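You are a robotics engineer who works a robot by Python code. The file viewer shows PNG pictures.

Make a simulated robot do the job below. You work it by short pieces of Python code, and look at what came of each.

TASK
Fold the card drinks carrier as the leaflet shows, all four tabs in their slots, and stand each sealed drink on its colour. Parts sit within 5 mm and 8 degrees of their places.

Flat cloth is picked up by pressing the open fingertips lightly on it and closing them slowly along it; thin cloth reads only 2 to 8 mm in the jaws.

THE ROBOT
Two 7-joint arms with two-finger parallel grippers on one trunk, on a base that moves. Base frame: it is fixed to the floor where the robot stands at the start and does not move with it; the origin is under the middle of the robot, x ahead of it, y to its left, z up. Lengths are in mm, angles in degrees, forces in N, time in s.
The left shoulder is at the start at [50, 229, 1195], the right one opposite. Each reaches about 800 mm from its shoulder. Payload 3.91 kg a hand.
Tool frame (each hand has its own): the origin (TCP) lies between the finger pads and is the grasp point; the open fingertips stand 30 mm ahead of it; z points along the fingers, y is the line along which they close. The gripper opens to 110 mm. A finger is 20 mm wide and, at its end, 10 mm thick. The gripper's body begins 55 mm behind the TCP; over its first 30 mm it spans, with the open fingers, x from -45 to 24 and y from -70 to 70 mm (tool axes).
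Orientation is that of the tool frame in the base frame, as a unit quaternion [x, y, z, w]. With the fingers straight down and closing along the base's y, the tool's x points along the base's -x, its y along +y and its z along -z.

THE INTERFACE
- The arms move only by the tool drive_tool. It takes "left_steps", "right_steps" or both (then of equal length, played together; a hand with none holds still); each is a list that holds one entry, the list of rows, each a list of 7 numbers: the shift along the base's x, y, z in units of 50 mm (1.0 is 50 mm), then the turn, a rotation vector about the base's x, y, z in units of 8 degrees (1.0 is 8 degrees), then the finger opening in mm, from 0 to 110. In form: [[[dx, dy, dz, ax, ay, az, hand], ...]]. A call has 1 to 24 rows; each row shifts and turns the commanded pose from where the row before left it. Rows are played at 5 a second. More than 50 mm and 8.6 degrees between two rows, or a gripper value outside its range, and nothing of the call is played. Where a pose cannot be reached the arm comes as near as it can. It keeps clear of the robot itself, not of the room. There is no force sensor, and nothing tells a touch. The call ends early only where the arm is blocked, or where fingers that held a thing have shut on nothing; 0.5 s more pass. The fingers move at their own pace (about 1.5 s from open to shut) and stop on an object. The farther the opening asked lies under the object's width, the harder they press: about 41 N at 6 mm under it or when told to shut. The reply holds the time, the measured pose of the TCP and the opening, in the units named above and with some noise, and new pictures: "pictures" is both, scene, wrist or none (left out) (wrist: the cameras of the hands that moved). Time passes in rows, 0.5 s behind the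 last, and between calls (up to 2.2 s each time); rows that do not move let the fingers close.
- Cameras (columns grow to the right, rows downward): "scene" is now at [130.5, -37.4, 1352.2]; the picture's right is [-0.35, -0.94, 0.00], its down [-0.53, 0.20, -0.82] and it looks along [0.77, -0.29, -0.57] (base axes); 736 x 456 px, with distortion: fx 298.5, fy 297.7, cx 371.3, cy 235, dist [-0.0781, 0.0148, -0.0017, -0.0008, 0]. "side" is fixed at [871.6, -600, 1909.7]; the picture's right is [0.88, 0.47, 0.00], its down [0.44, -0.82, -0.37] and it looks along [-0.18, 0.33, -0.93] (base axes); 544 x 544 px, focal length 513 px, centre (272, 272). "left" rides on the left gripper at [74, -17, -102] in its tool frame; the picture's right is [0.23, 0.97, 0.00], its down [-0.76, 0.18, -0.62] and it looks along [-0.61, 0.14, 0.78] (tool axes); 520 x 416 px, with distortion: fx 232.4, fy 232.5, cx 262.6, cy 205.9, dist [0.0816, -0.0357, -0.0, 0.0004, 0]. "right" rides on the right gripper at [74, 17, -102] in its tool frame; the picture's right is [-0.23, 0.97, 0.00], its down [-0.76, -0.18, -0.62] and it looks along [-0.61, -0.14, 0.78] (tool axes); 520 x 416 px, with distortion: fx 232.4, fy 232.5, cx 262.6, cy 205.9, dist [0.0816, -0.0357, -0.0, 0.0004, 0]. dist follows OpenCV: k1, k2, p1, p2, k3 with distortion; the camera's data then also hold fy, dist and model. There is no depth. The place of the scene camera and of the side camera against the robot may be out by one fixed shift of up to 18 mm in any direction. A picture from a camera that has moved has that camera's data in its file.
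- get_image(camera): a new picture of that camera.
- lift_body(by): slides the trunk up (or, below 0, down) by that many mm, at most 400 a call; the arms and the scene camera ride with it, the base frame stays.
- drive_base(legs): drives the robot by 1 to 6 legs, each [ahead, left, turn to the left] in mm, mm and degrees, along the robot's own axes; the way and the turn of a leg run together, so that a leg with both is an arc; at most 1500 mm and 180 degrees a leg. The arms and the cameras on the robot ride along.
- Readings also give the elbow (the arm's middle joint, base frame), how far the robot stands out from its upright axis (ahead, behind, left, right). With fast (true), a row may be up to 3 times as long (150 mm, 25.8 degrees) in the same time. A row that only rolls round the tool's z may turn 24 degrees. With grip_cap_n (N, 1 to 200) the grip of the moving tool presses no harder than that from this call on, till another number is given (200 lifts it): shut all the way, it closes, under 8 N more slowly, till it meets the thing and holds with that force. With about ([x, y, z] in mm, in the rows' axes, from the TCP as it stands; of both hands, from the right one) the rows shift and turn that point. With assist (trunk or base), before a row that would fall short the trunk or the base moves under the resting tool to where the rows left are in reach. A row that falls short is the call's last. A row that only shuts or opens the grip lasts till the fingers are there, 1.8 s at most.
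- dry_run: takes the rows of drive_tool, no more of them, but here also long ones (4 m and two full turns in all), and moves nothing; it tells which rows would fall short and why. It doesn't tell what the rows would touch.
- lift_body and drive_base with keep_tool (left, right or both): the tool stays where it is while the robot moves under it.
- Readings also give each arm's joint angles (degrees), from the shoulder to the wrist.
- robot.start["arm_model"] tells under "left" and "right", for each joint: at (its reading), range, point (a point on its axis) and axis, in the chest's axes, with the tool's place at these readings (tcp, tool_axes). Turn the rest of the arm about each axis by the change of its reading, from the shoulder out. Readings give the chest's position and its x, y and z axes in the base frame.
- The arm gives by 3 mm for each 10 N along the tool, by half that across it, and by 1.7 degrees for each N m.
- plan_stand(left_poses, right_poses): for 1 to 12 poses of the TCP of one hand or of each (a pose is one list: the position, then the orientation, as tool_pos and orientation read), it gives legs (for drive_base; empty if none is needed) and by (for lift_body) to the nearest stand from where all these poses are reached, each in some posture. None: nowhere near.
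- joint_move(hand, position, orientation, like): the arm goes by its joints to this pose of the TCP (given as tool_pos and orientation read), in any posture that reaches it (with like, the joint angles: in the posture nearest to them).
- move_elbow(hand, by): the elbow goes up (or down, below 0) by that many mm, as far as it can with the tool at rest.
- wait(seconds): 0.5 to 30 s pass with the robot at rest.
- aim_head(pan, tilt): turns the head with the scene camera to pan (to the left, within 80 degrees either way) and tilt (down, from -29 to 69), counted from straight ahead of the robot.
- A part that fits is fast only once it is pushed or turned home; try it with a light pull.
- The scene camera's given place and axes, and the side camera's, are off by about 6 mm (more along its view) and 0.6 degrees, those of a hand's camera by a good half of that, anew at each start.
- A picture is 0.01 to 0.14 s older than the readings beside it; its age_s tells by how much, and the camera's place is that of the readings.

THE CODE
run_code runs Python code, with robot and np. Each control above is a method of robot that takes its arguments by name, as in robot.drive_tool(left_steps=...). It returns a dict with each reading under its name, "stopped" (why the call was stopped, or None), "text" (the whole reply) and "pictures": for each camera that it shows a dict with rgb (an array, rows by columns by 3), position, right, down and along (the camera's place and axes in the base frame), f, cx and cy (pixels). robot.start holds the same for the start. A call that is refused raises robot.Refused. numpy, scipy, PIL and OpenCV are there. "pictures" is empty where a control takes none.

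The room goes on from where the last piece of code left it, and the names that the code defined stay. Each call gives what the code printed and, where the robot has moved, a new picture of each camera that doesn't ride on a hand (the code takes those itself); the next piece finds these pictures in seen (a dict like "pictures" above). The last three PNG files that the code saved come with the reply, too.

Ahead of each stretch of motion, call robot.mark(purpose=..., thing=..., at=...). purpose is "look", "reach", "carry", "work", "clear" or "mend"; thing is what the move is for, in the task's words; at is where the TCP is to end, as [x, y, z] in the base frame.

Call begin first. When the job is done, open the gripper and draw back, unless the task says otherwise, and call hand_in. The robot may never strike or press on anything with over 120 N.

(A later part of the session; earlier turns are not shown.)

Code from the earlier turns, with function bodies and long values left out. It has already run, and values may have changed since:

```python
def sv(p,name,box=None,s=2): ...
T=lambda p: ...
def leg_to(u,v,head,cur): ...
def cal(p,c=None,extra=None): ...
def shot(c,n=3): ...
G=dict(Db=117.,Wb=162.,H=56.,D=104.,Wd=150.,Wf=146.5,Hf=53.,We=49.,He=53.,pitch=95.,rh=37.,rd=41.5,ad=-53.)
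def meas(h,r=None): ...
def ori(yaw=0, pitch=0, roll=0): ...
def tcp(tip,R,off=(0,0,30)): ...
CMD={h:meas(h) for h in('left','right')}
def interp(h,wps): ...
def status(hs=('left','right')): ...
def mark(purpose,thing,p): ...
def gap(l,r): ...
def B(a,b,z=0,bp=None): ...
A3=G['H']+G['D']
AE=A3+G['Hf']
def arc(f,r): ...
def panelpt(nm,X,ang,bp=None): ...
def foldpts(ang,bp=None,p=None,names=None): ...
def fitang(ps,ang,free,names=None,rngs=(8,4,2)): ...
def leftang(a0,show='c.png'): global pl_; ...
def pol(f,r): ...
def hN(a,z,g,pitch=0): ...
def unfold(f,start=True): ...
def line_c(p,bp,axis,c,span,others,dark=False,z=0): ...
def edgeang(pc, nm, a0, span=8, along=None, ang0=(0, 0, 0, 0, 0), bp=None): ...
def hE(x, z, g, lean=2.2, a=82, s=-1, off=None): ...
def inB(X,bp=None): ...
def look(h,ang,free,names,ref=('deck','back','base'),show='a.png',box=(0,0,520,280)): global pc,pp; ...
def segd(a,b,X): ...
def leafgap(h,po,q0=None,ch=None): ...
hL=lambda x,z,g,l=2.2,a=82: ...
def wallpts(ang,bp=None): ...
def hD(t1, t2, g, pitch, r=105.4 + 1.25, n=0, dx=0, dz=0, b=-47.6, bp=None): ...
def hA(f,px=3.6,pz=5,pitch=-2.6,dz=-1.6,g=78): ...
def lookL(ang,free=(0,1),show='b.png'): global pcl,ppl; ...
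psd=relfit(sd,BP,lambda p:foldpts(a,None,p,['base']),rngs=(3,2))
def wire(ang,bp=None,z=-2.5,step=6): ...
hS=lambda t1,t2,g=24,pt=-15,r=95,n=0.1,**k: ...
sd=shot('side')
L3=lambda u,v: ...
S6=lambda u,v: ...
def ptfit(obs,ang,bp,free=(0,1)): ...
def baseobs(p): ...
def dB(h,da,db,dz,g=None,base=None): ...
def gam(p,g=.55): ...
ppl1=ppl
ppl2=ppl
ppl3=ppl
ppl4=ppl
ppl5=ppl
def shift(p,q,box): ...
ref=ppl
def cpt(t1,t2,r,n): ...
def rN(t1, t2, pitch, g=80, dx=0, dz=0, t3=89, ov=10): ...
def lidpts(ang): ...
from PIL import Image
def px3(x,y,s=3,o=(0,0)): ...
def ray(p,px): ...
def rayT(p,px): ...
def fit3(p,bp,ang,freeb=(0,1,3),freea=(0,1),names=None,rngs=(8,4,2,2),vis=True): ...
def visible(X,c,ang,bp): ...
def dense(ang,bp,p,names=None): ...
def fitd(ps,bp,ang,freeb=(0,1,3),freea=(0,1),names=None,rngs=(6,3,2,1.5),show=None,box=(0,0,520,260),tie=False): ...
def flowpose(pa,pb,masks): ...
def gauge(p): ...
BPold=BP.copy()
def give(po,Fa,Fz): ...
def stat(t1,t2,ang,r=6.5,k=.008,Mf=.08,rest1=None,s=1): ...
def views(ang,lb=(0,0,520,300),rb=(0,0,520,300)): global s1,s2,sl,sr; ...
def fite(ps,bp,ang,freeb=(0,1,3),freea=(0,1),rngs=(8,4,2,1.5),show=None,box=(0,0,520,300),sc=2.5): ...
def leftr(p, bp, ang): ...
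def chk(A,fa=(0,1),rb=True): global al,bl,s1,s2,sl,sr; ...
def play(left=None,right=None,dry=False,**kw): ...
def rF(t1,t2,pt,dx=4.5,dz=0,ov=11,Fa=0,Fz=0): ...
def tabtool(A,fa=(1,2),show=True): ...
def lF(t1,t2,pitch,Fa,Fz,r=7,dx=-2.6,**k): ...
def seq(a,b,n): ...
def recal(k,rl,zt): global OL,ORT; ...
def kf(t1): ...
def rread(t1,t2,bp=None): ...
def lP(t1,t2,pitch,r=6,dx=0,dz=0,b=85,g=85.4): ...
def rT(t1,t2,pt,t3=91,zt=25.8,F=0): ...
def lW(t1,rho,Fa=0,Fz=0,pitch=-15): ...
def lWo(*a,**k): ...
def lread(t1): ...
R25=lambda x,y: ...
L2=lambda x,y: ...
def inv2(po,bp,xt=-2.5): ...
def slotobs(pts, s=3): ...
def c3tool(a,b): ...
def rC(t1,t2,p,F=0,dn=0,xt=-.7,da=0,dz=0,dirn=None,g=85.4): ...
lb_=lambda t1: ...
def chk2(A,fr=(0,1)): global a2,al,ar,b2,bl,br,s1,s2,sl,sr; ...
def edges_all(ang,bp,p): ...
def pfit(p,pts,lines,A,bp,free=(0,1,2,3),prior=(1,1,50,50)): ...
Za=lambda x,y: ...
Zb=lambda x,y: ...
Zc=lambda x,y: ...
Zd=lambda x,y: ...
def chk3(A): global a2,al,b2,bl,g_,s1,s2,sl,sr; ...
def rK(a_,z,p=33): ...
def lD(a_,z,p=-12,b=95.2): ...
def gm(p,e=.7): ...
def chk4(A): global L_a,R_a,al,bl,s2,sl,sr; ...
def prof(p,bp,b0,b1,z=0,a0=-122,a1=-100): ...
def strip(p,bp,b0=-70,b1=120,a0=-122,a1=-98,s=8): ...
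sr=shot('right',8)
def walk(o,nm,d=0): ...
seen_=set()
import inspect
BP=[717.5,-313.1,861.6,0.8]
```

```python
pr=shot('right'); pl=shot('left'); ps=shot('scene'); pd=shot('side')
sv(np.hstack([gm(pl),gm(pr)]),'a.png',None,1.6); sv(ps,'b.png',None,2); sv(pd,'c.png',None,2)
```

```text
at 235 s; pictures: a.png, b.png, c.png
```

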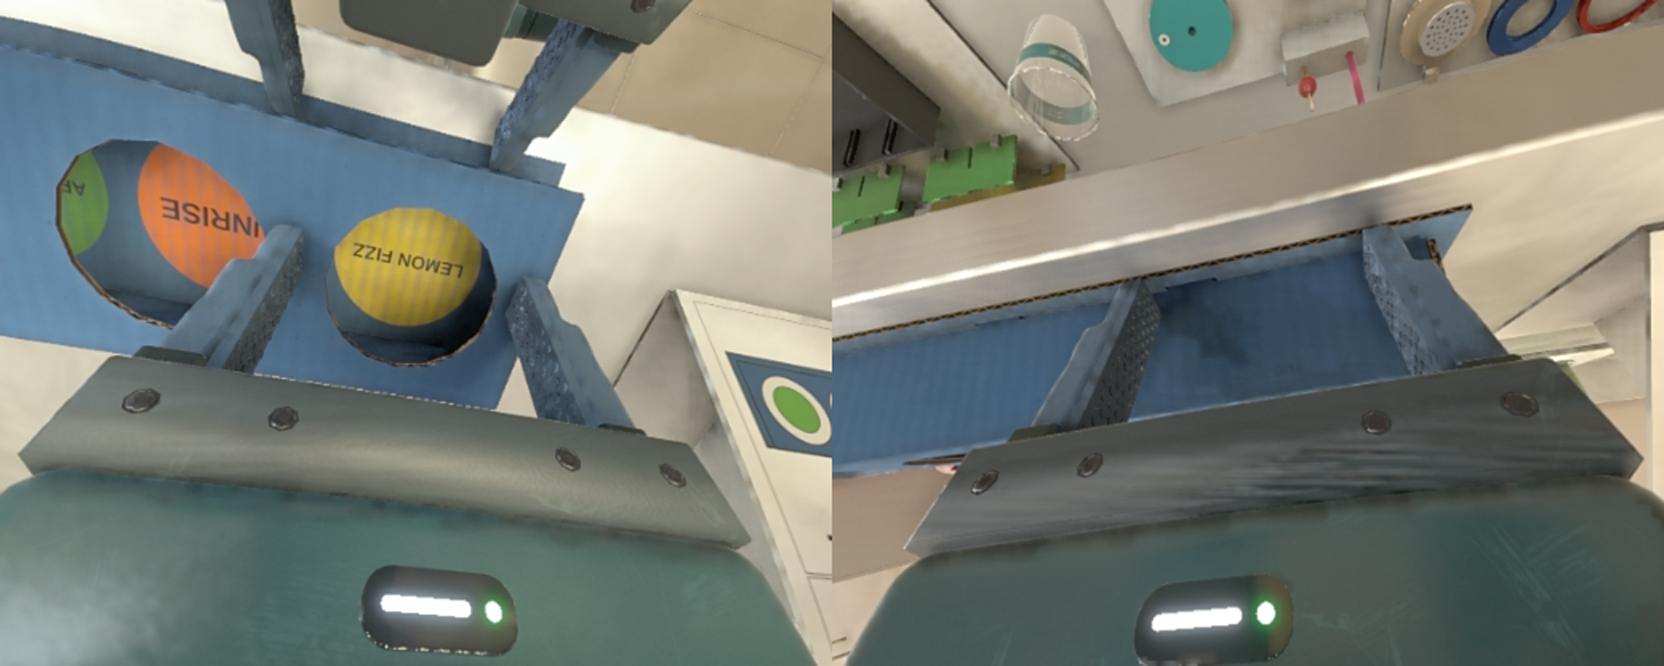

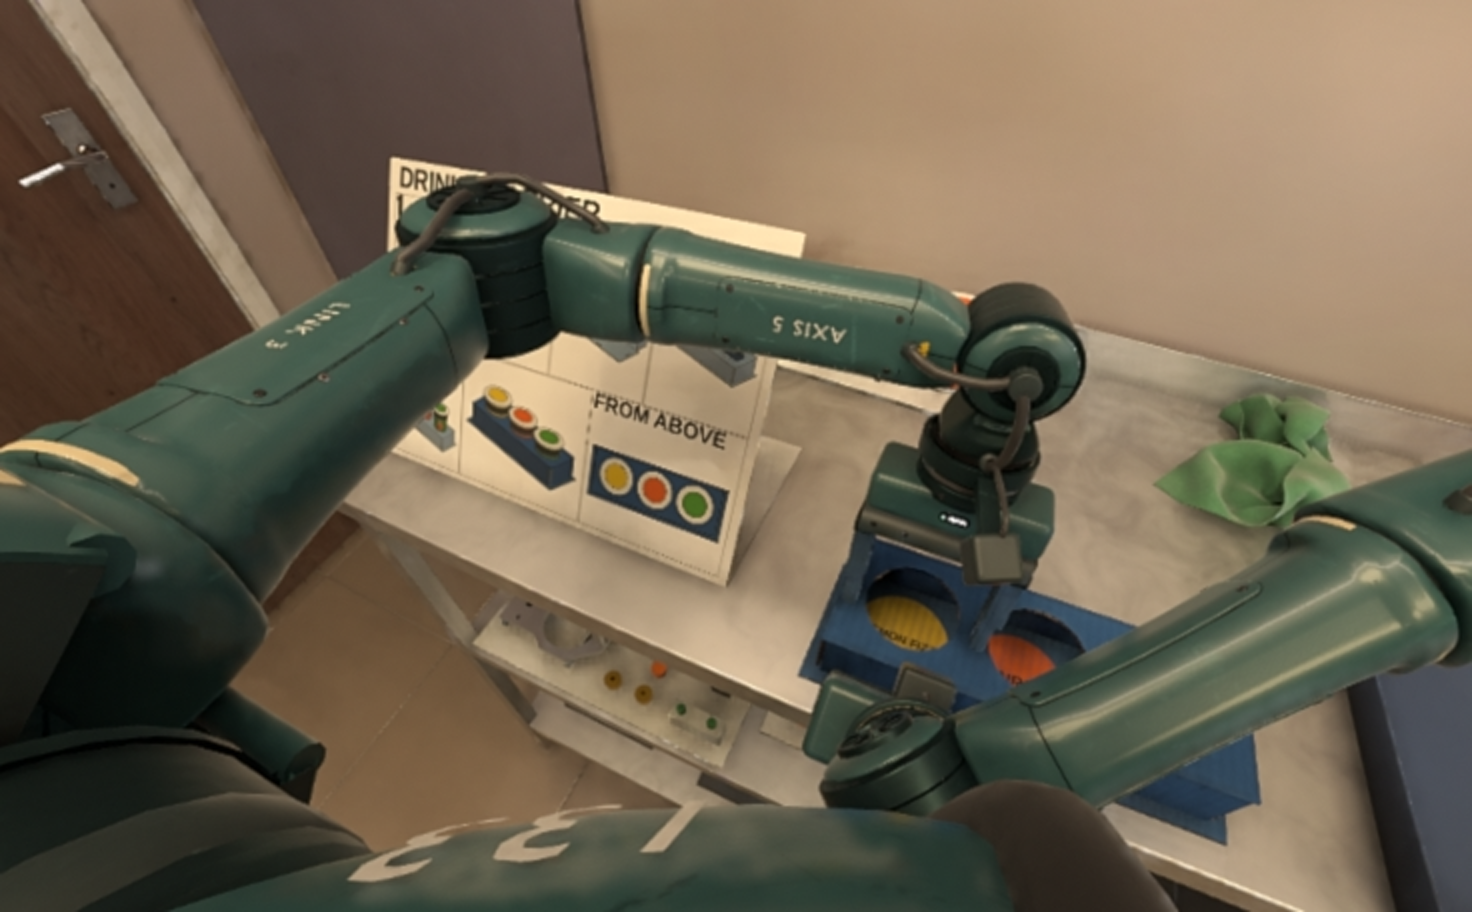

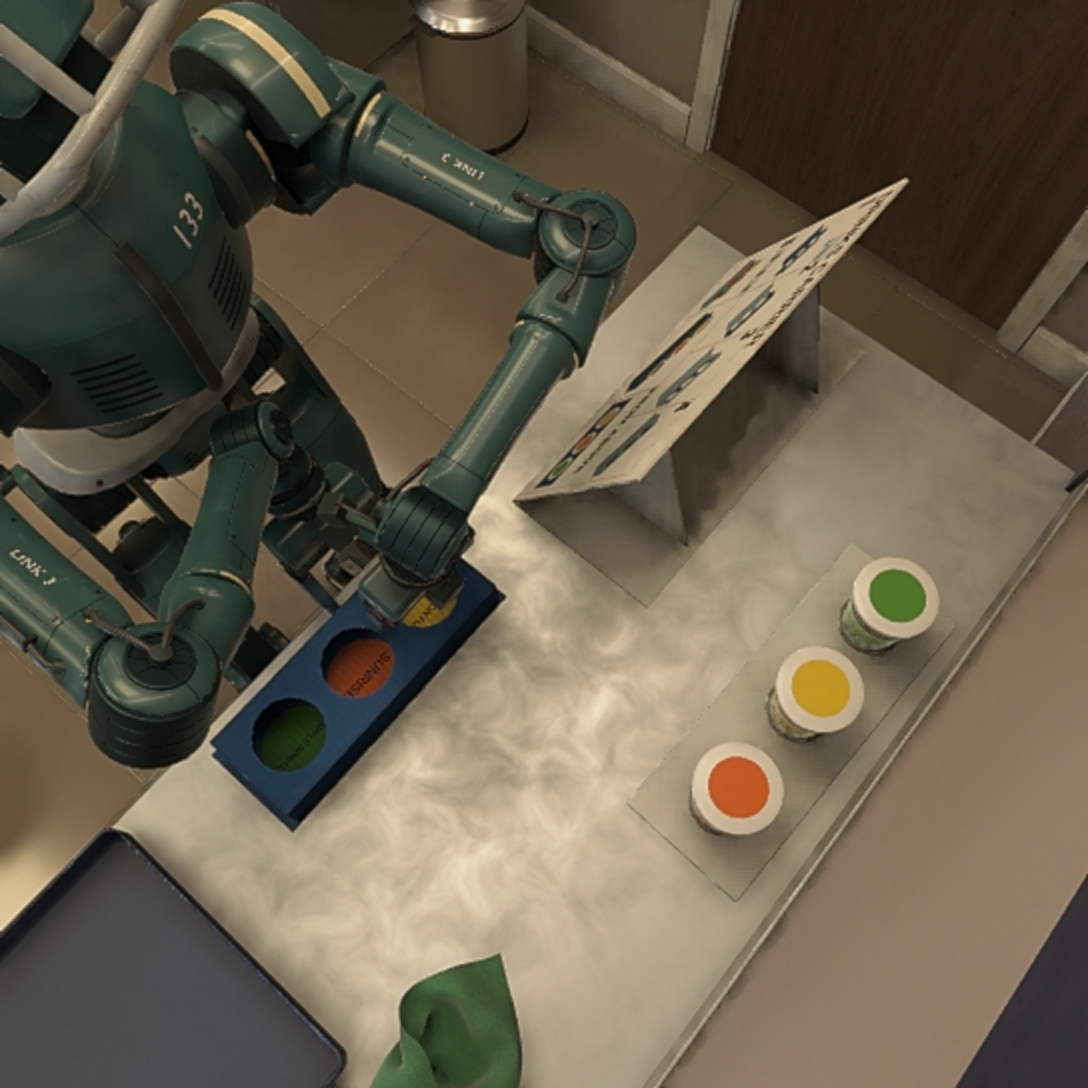

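```python
pr=shot('right',8)
im=pr['rgb'].astype(float); im=(255*(im/150).clip(0,1)**0.7).astype('u1')
sv(im[::-1,::-1][416-230:416-120,520-420:520-210].copy(),'a.png',None,8)
sv(im[::-1,::-1][416-260:416-150,520-230:520-20].copy(),'b.png',None,8)
```

```text
at 235 s; pictures: a.png, b.png
```

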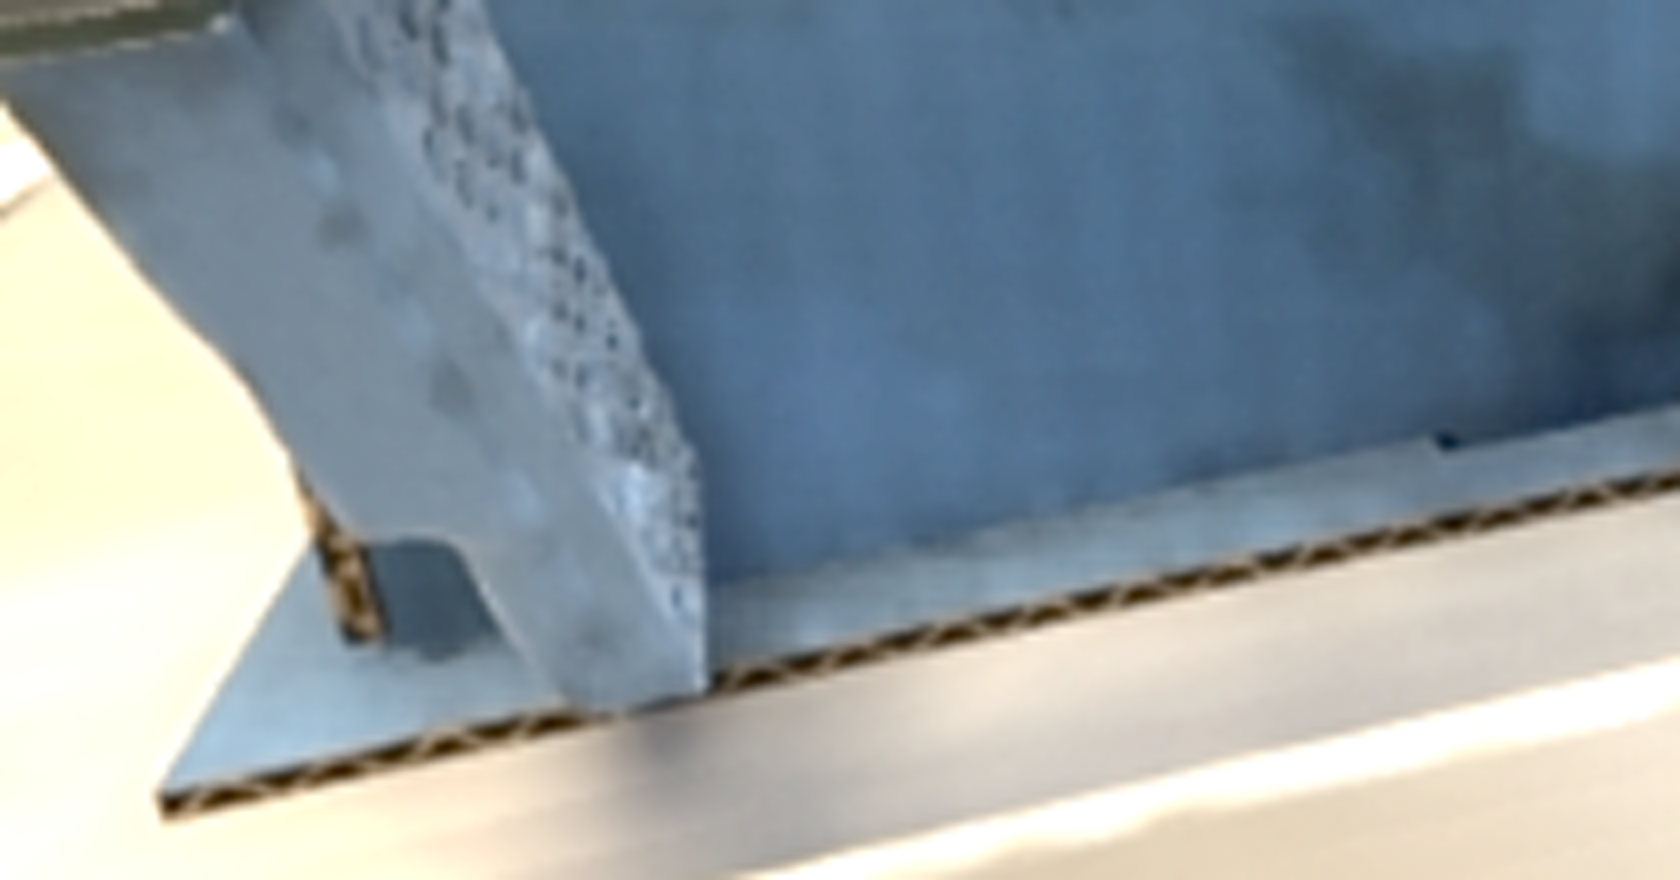

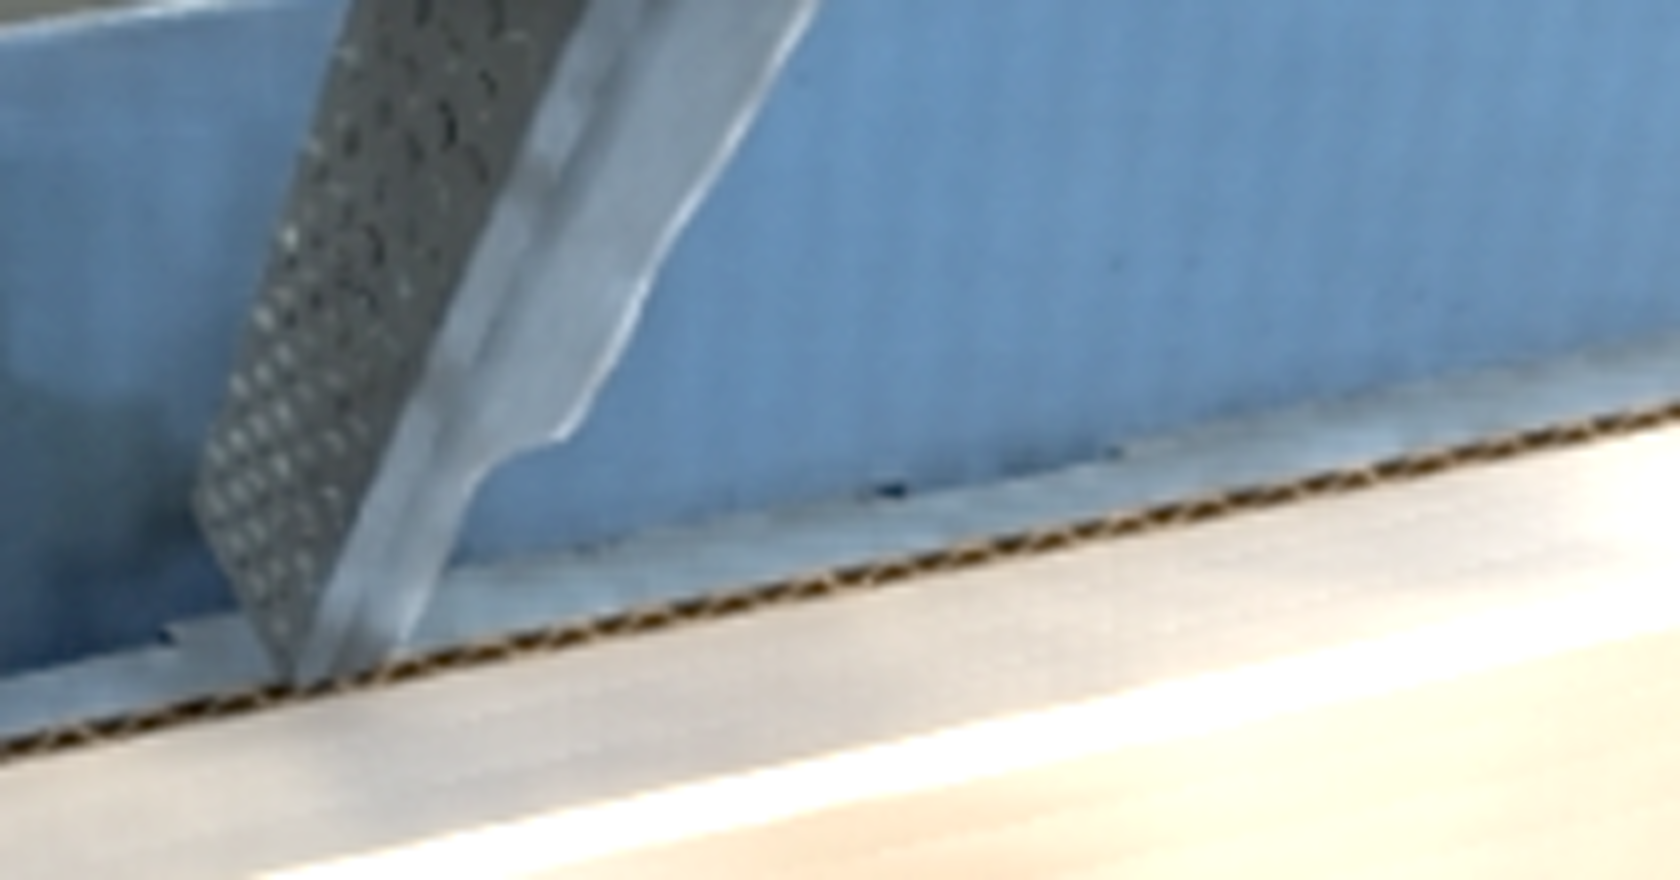

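```python
po=dB('right',-5,0,0)
mark('clear','front flap of the carrier',po[0])
play(right=interp('right',[(*po,2)]));status()
chk4([91,88,92.5,90,90])
sv(strip(cal(sr),BP),'c.png',None,1)
```

```text
right tcp [ 579.9 -236.   894.8] err [ 0.5  0.3 -0.3] rot [ 0.  -0.2 -0. ] g 86.0 q [  89    3 -120  130 -135   92  -43] elb [ 653. -447. 1173.]
left tcp [ 656.9 -220.3  950.9] err [ 0.4 -0.6 12.9] rot [-0.1 -0.2  0.1] g 86.5 q [  83   15  -92   97  -86   89 -100] elb [ 622.   74. 1153.]
right tcp [ 579.9 -236.   894.8] err [ 0.5  0.3 -0.3] rot [ 0.  -0.2 -0. ] g 86.0 q [  89    3 -120  130 -135   92  -43] elb [ 653. -447. 1173.]
['side'] bp [717.55, -313.12, 861.6, 0.72] ang [90.0, 88.0, 92.5] th 177.97 232 0.09
['left'] bp [717.6, -312.89, 860.21, 0.86] ang [91.3, 88.9, 92.5] th 180.25 183 0.21
at 236 s; pictures: scene, side, a.png, b.png, c.png
```

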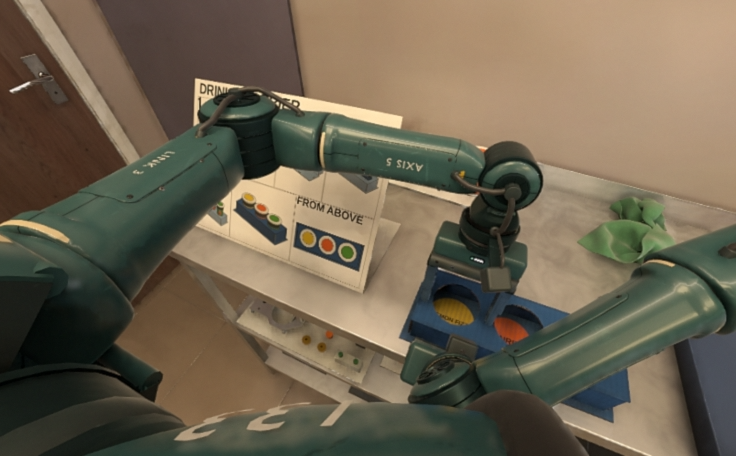

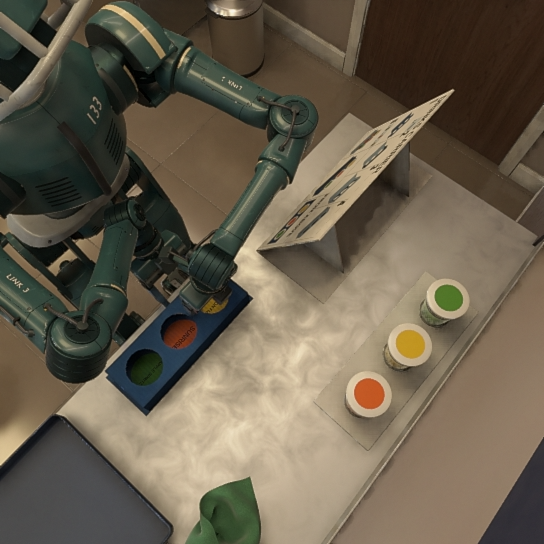

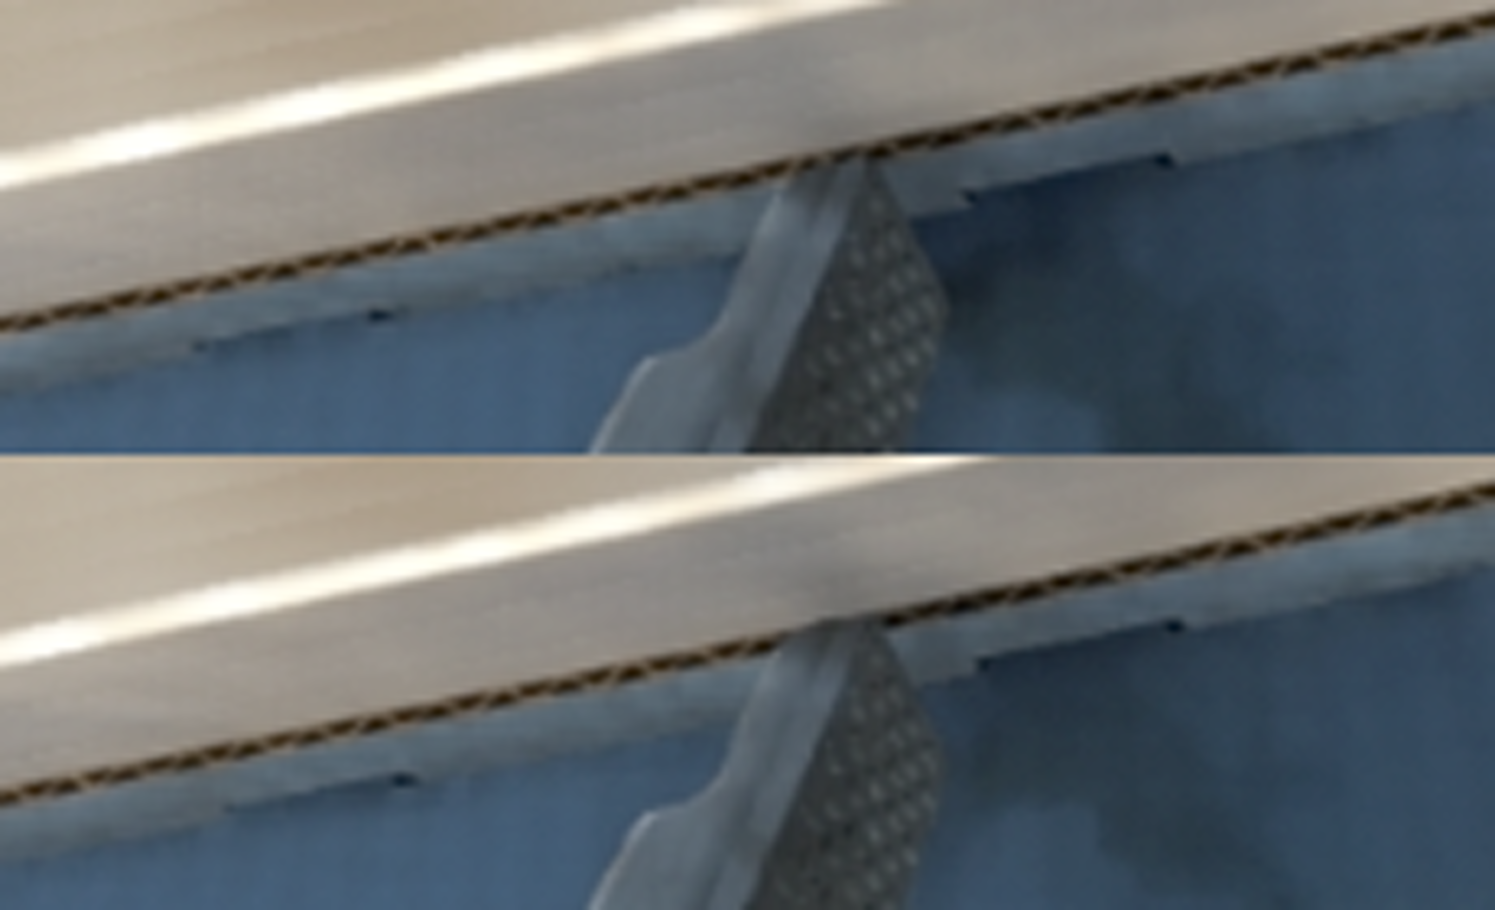

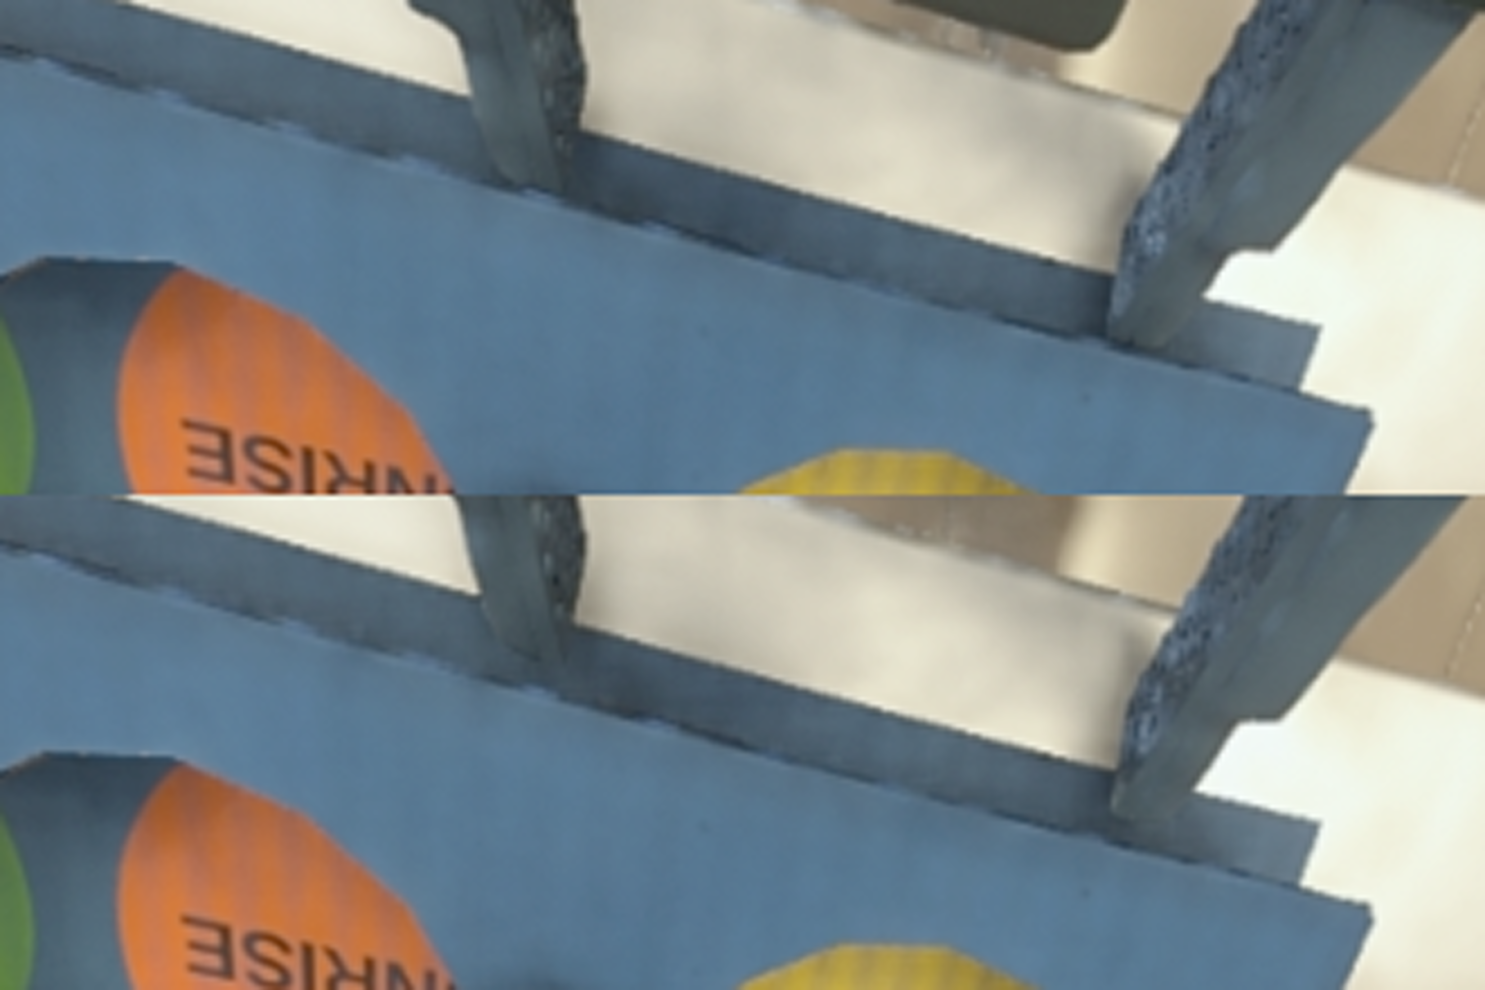

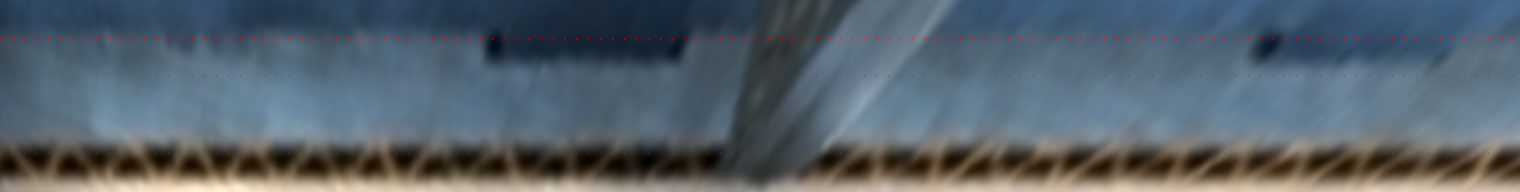

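```python
print(G,A3,AE)
for a_ in(-55,-80,-90,-97):
    for p_ in(-12,-20,-28):
        po=lD(a_,54,p_);print(a_,p_,gap(po,CMD['right']),leafgap('left',po))
```

```text
{'Db': np.float64(117.22571156542908), 'Wb': np.float64(162.1447075756157), 'H': np.float64(55.027733009516865), 'D': 105.4, 'Wd': np.float64(150.18191403621532), 'Wf': np.float64(147.21203852948685), 'Hf': np.float64(53.42522835259871), 'We': np.float64(49.5706405270388), 'He': np.float64(53.344593834622714), 'pitch': np.float64(95.2293494123501), 'rh': np.float64(36.33245487437968), 'rd': np.float64(41.157750306517535), 'ad': -52.7} 160.42773300951688 213.8529613621156
-55 -12 49.9 {'e': 0.0, 'fore': 129, 'hand': 104, 'q': [83.0, 15.0, -92.0, 97.0, -86.0, 90.0, -100.0], 'el': [623.0, 71.0, 1151.0]}
-55 -20 58.8 {'e': 0.0, 'fore': 112, 'hand': 101, 'q': [81.0, 13.0, -90.0, 89.0, -79.0, 93.0, -106.0], 'el': [624.0, 62.0, 1143.0]}
-55 -28 60.9 {'e': 0.0, 'fore': 96, 'hand': 100, 'q': [79.0, 11.0, -89.0, 81.0, -74.0, 98.0, -110.0], 'el': [624.0, 50.0, 1133.0]}
-80 -12 28.4 {'e': 0.0, 'fore': 141, 'hand': 112, 'q': [82.0, 16.0, -92.0, 102.0, -86.0, 89.0, -96.0], 'el': [621.0, 76.0, 1150.0]}
-80 -20 37.0 {'e': 0.0, 'fore': 123, 'hand': 107, 'q': [81.0, 15.0, -91.0, 95.0, -79.0, 92.0, -101.0], 'el': [622.0, 70.0, 1141.0]}
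-80 -28 39.3 {'e': 0.0, 'fore': 106, 'hand': 103, 'q': [79.0, 13.0, -89.0, 88.0, -74.0, 96.0, -106.0], 'el': [622.0, 60.0, 1131.0]}
-90 -12 20.0 {'e': 0.0, 'fore': 145, 'hand': 116, 'q': [82.0, 16.0, -92.0, 104.0, -86.0, 89.0, -94.0], 'el': [621.0, 78.0, 1149.0]}
-90 -20 28.7 {'e': 0.0, 'fore': 128, 'hand': 111, 'q': [81.0, 15.0, -91.0, 97.0, -80.0, 91.0, -99.0], 'el': [621.0, 72.0, 1141.0]}
-90 -28 31.0 {'e': 0.0, 'fore': 110, 'hand': 106, 'q': [79.0, 14.0, -90.0, 90.0, -74.0, 95.0, -104.0], 'el': [621.0, 63.0, 1131.0]}
-97 -12 14.1 {'e': 0.0, 'fore': 148, 'hand': 119, 'q': [82.0, 17.0, -92.0, 106.0, -86.0, 88.0, -93.0], 'el': [621.0, 78.0, 1148.0]}
-97 -20 22.8 {'e': 0.0, 'fore': 131, 'hand': 114, 'q': [81.0, 16.0, -91.0, 99.0, -80.0, 91.0, -98.0], 'el': [621.0, 73.0, 1140.0]}
-97 -28 25.3 {'e': 0.0, 'fore': 113, 'hand': 108, 'q': [79.0, 14.0, -90.0, 92.0, -74.0, 95.0, -103.0], 'el': [621.0, 65.0, 1130.0]}
at 236 s; pictures: none, as the robot has not moved
```

```python
R_load=shot('right',10)
po=lD(-97,58,-18)
mark('reach','front edge of the carrier deck',po[0])
play(left=interp('left',[(*lD(-55,57,-12),3),(*lD(-75,62,-15),2),(*po,3)]));status(['left'])
chk4([91,88,92.5,90,90])
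R_free=shot('right',10)
sv(np.vstack([strip(cal(R_load),BP),strip(cal(R_free),BP)]),'c.png',None,1)
```

```text
left tcp [ 618.6 -219.9  952. ] err [-0.6  0.1 -0.3] rot [ 0.1 -0.   0.2] g 86.6 q [ 81  16 -91 101 -81  91 -96] elb [ 620.   77. 1142.]
left tcp [ 618.6 -219.9  952. ] err [-0.6  0.1 -0.3] rot [ 0.1 -0.   0.2] g 86.6 q [ 81  16 -91 101 -81  91 -96] elb [ 620.   77. 1142.]
['side'] bp [717.73, -313.31, 861.6, 0.71] ang [89.9, 88.0, 92.5] th 177.95 258 0.21
['left'] bp [717.61, -312.31, 859.7, 0.82] ang [91.1, 89.4, 92.5] th 180.52 130 0.22
at 238 s; pictures: scene, side, a.png, b.png, c.png
```

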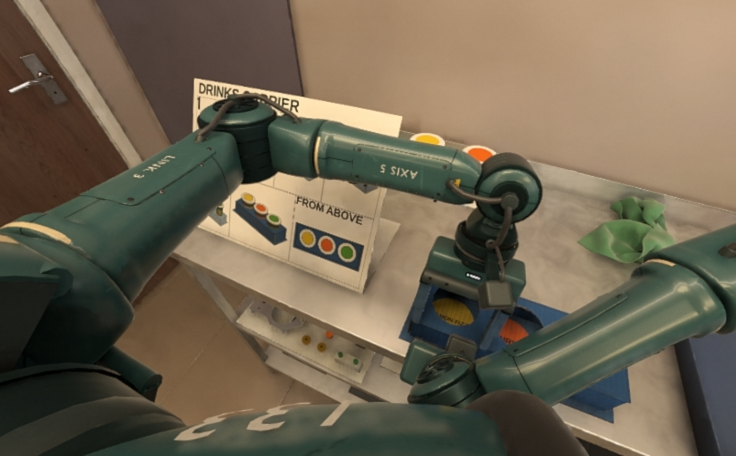

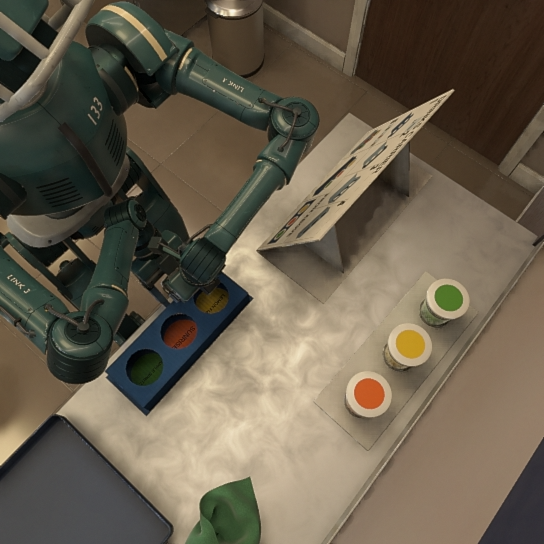

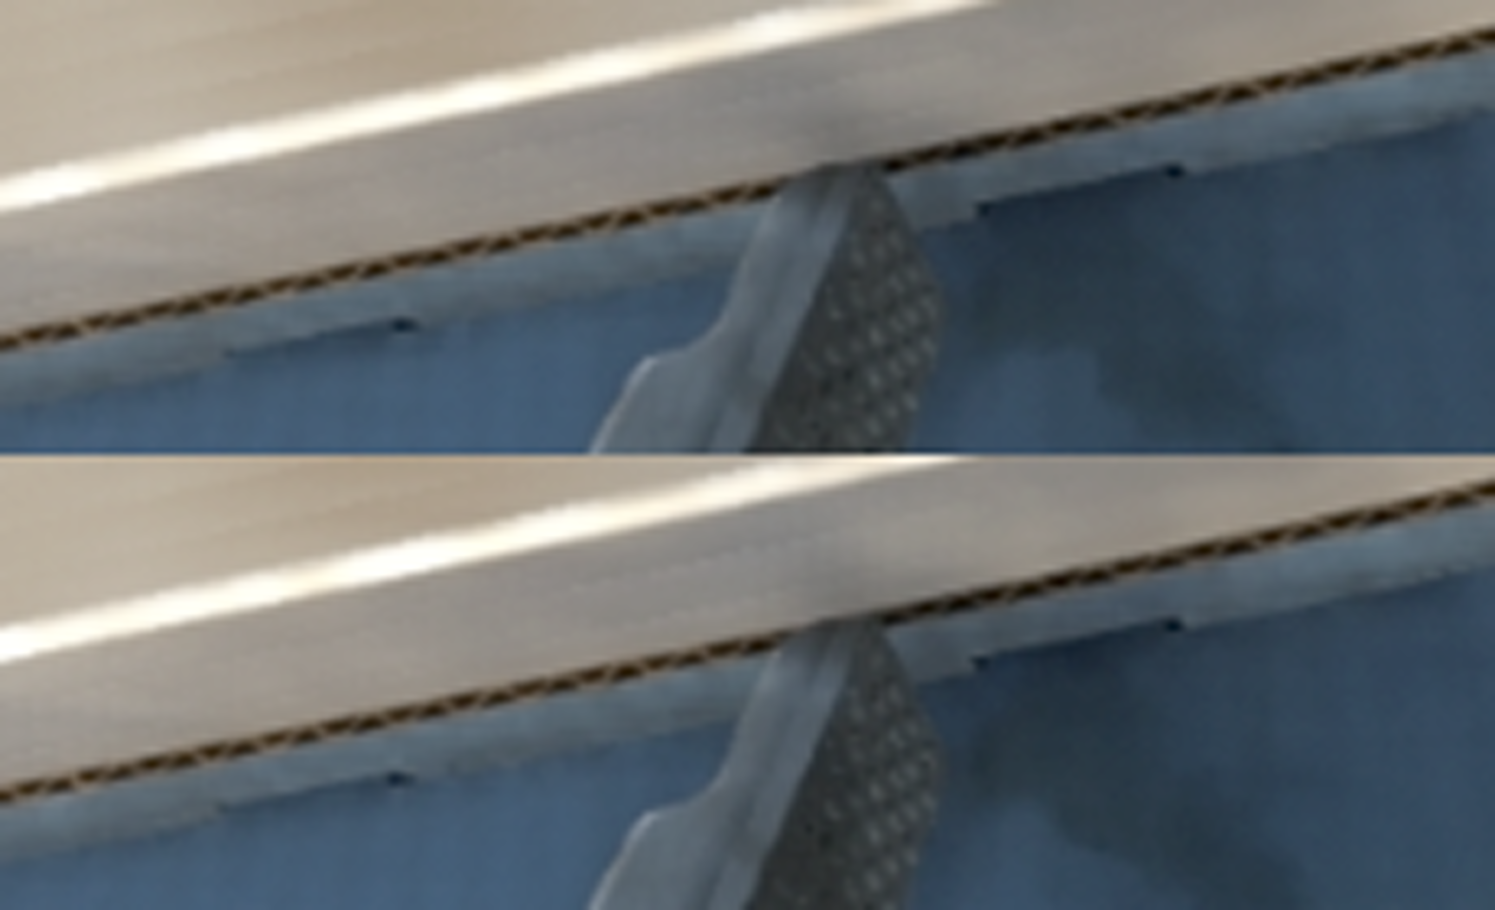

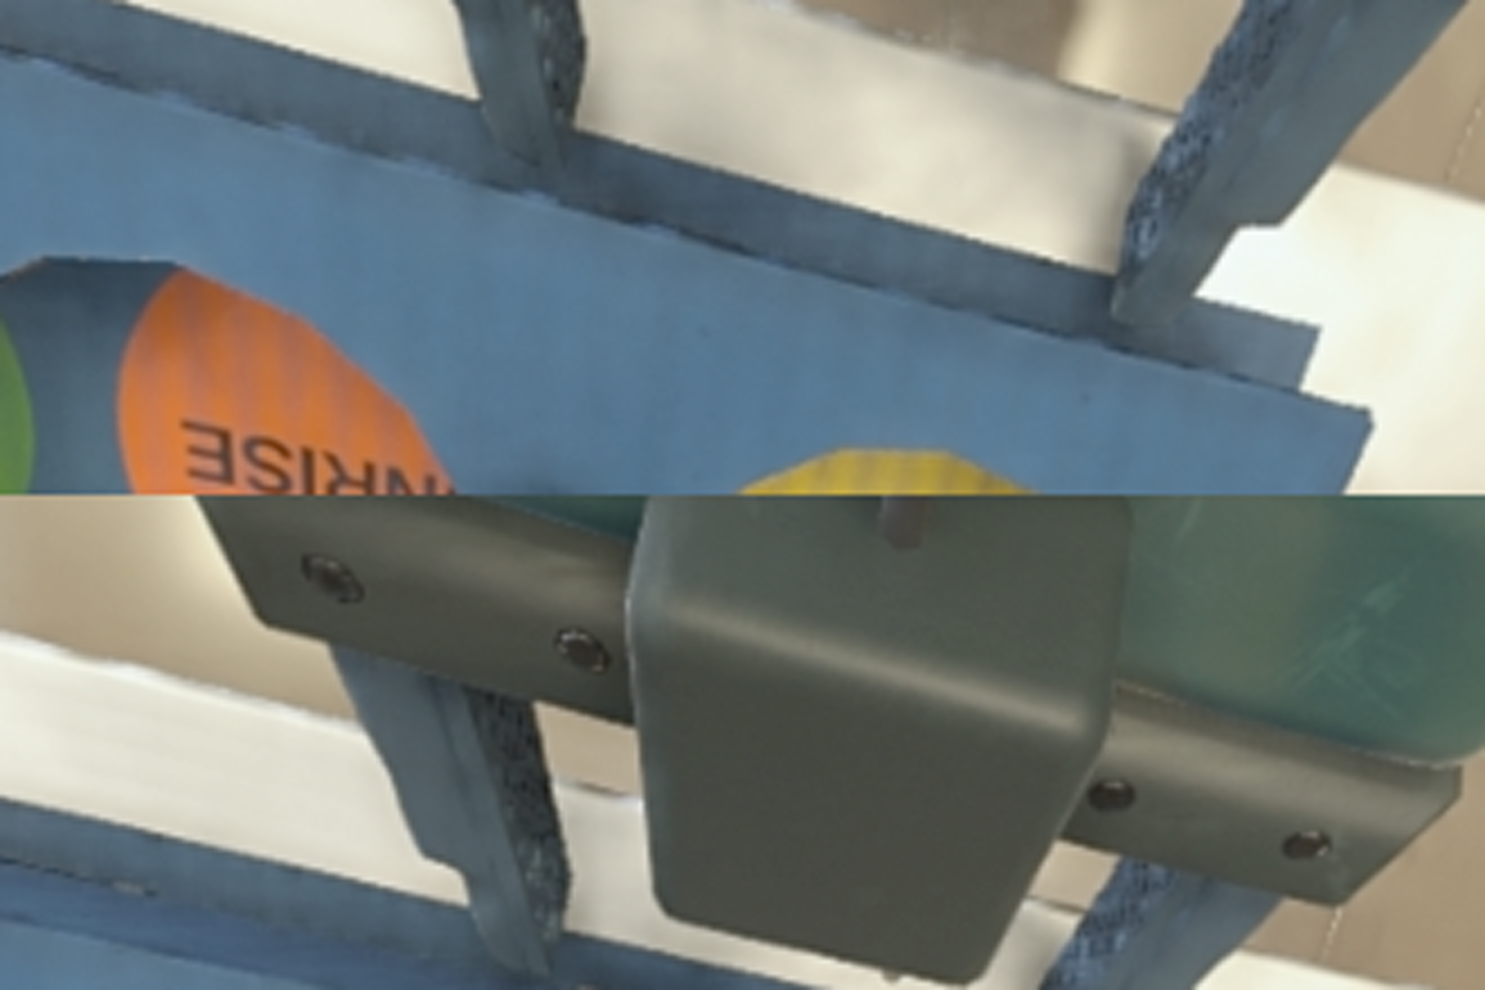

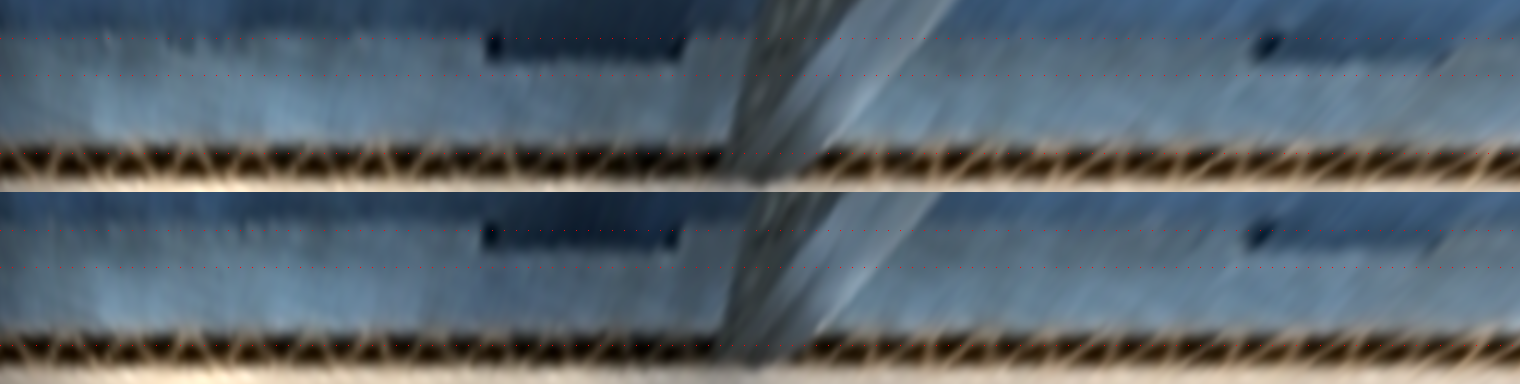

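```python
L_free=shot('left',10)
sv(gm(L_free),'a.png',None,2.5)
im=L_free['rgb'].astype(float); im=(255*(im/170).clip(0,1)**0.8).astype('u1')
sv(im,'b.png',(0,100,230,180),7)
sv(strip(cal(L_free),BP,a1=-95),'c.png',None,1)
print(inB(T(cal(L_free)['position'])),inB(T(cal(R_free)['position'])))
```

```text
[-137.3   78.5  210. ] [-252.6   96.5   77.1]
at 238 s; pictures: a.png, b.png, c.png
```

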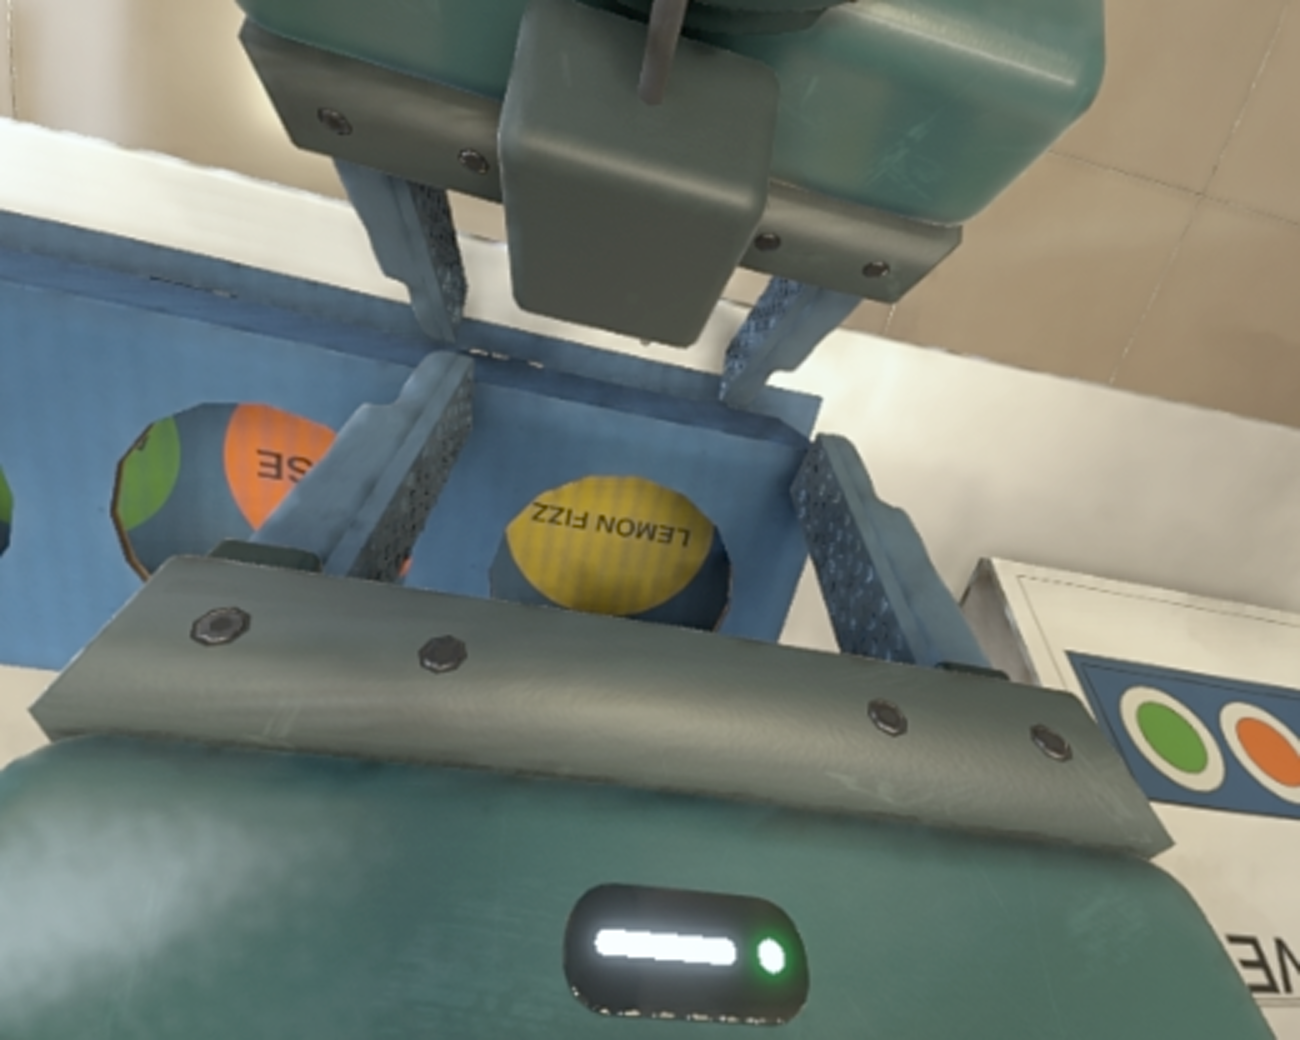

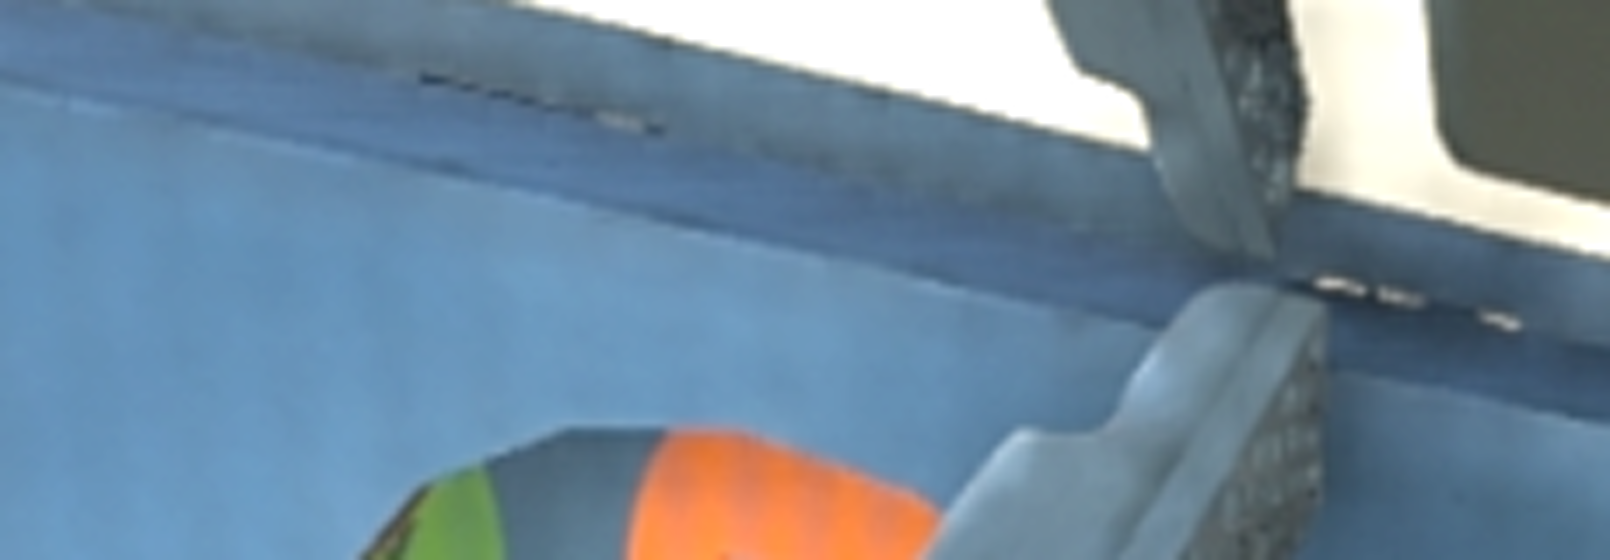

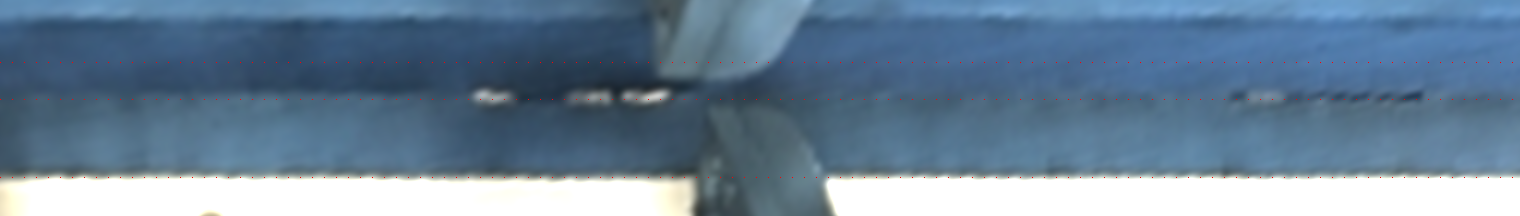

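```python
p0=lD(-97,54.8,-18)
po=give(p0,0,-22)
mark('work','front tabs of the carrier, pressed home',po[0])
play(left=interp('left',[(*p0,2),(*po,4)]));status(['left'])
R_p1=shot('right',10);L_p1=shot('left',6);s2=shot('side');fite(cal(s2),BP,[91,88,92.5,90,90],rngs=(3,2,1.5))
sv(np.vstack([strip(cal(R_free),BP),strip(cal(R_p1),BP),strip(cal(L_p1),BP,a1=-95)]),'c.png',None,1)
sv(np.vstack([gm(R_free)[110:220,60:420],gm(R_p1)[110:220,60:420]]),'a.png',None,4.4)
```

```text
left tcp [ 619.  -220.   950.8] err [ 0.1 -0.   8.1] rot [-0.1  0.2  0.1] g 86.6 q [ 81  16 -91 101 -81  91 -97] elb [ 622.   75. 1140.]
left tcp [ 619.  -220.   950.8] err [ 0.1 -0.   8.1] rot [-0.1  0.2  0.1] g 86.6 q [ 81  16 -91 101 -81  91 -97] elb [ 622.   75. 1140.]
['side'] bp [717.74, -313.38, 861.6, 0.72] ang [89.9, 88.0, 92.5] th 177.86 256 0.22
at 239 s; pictures: scene, side, c.png, a.png
```

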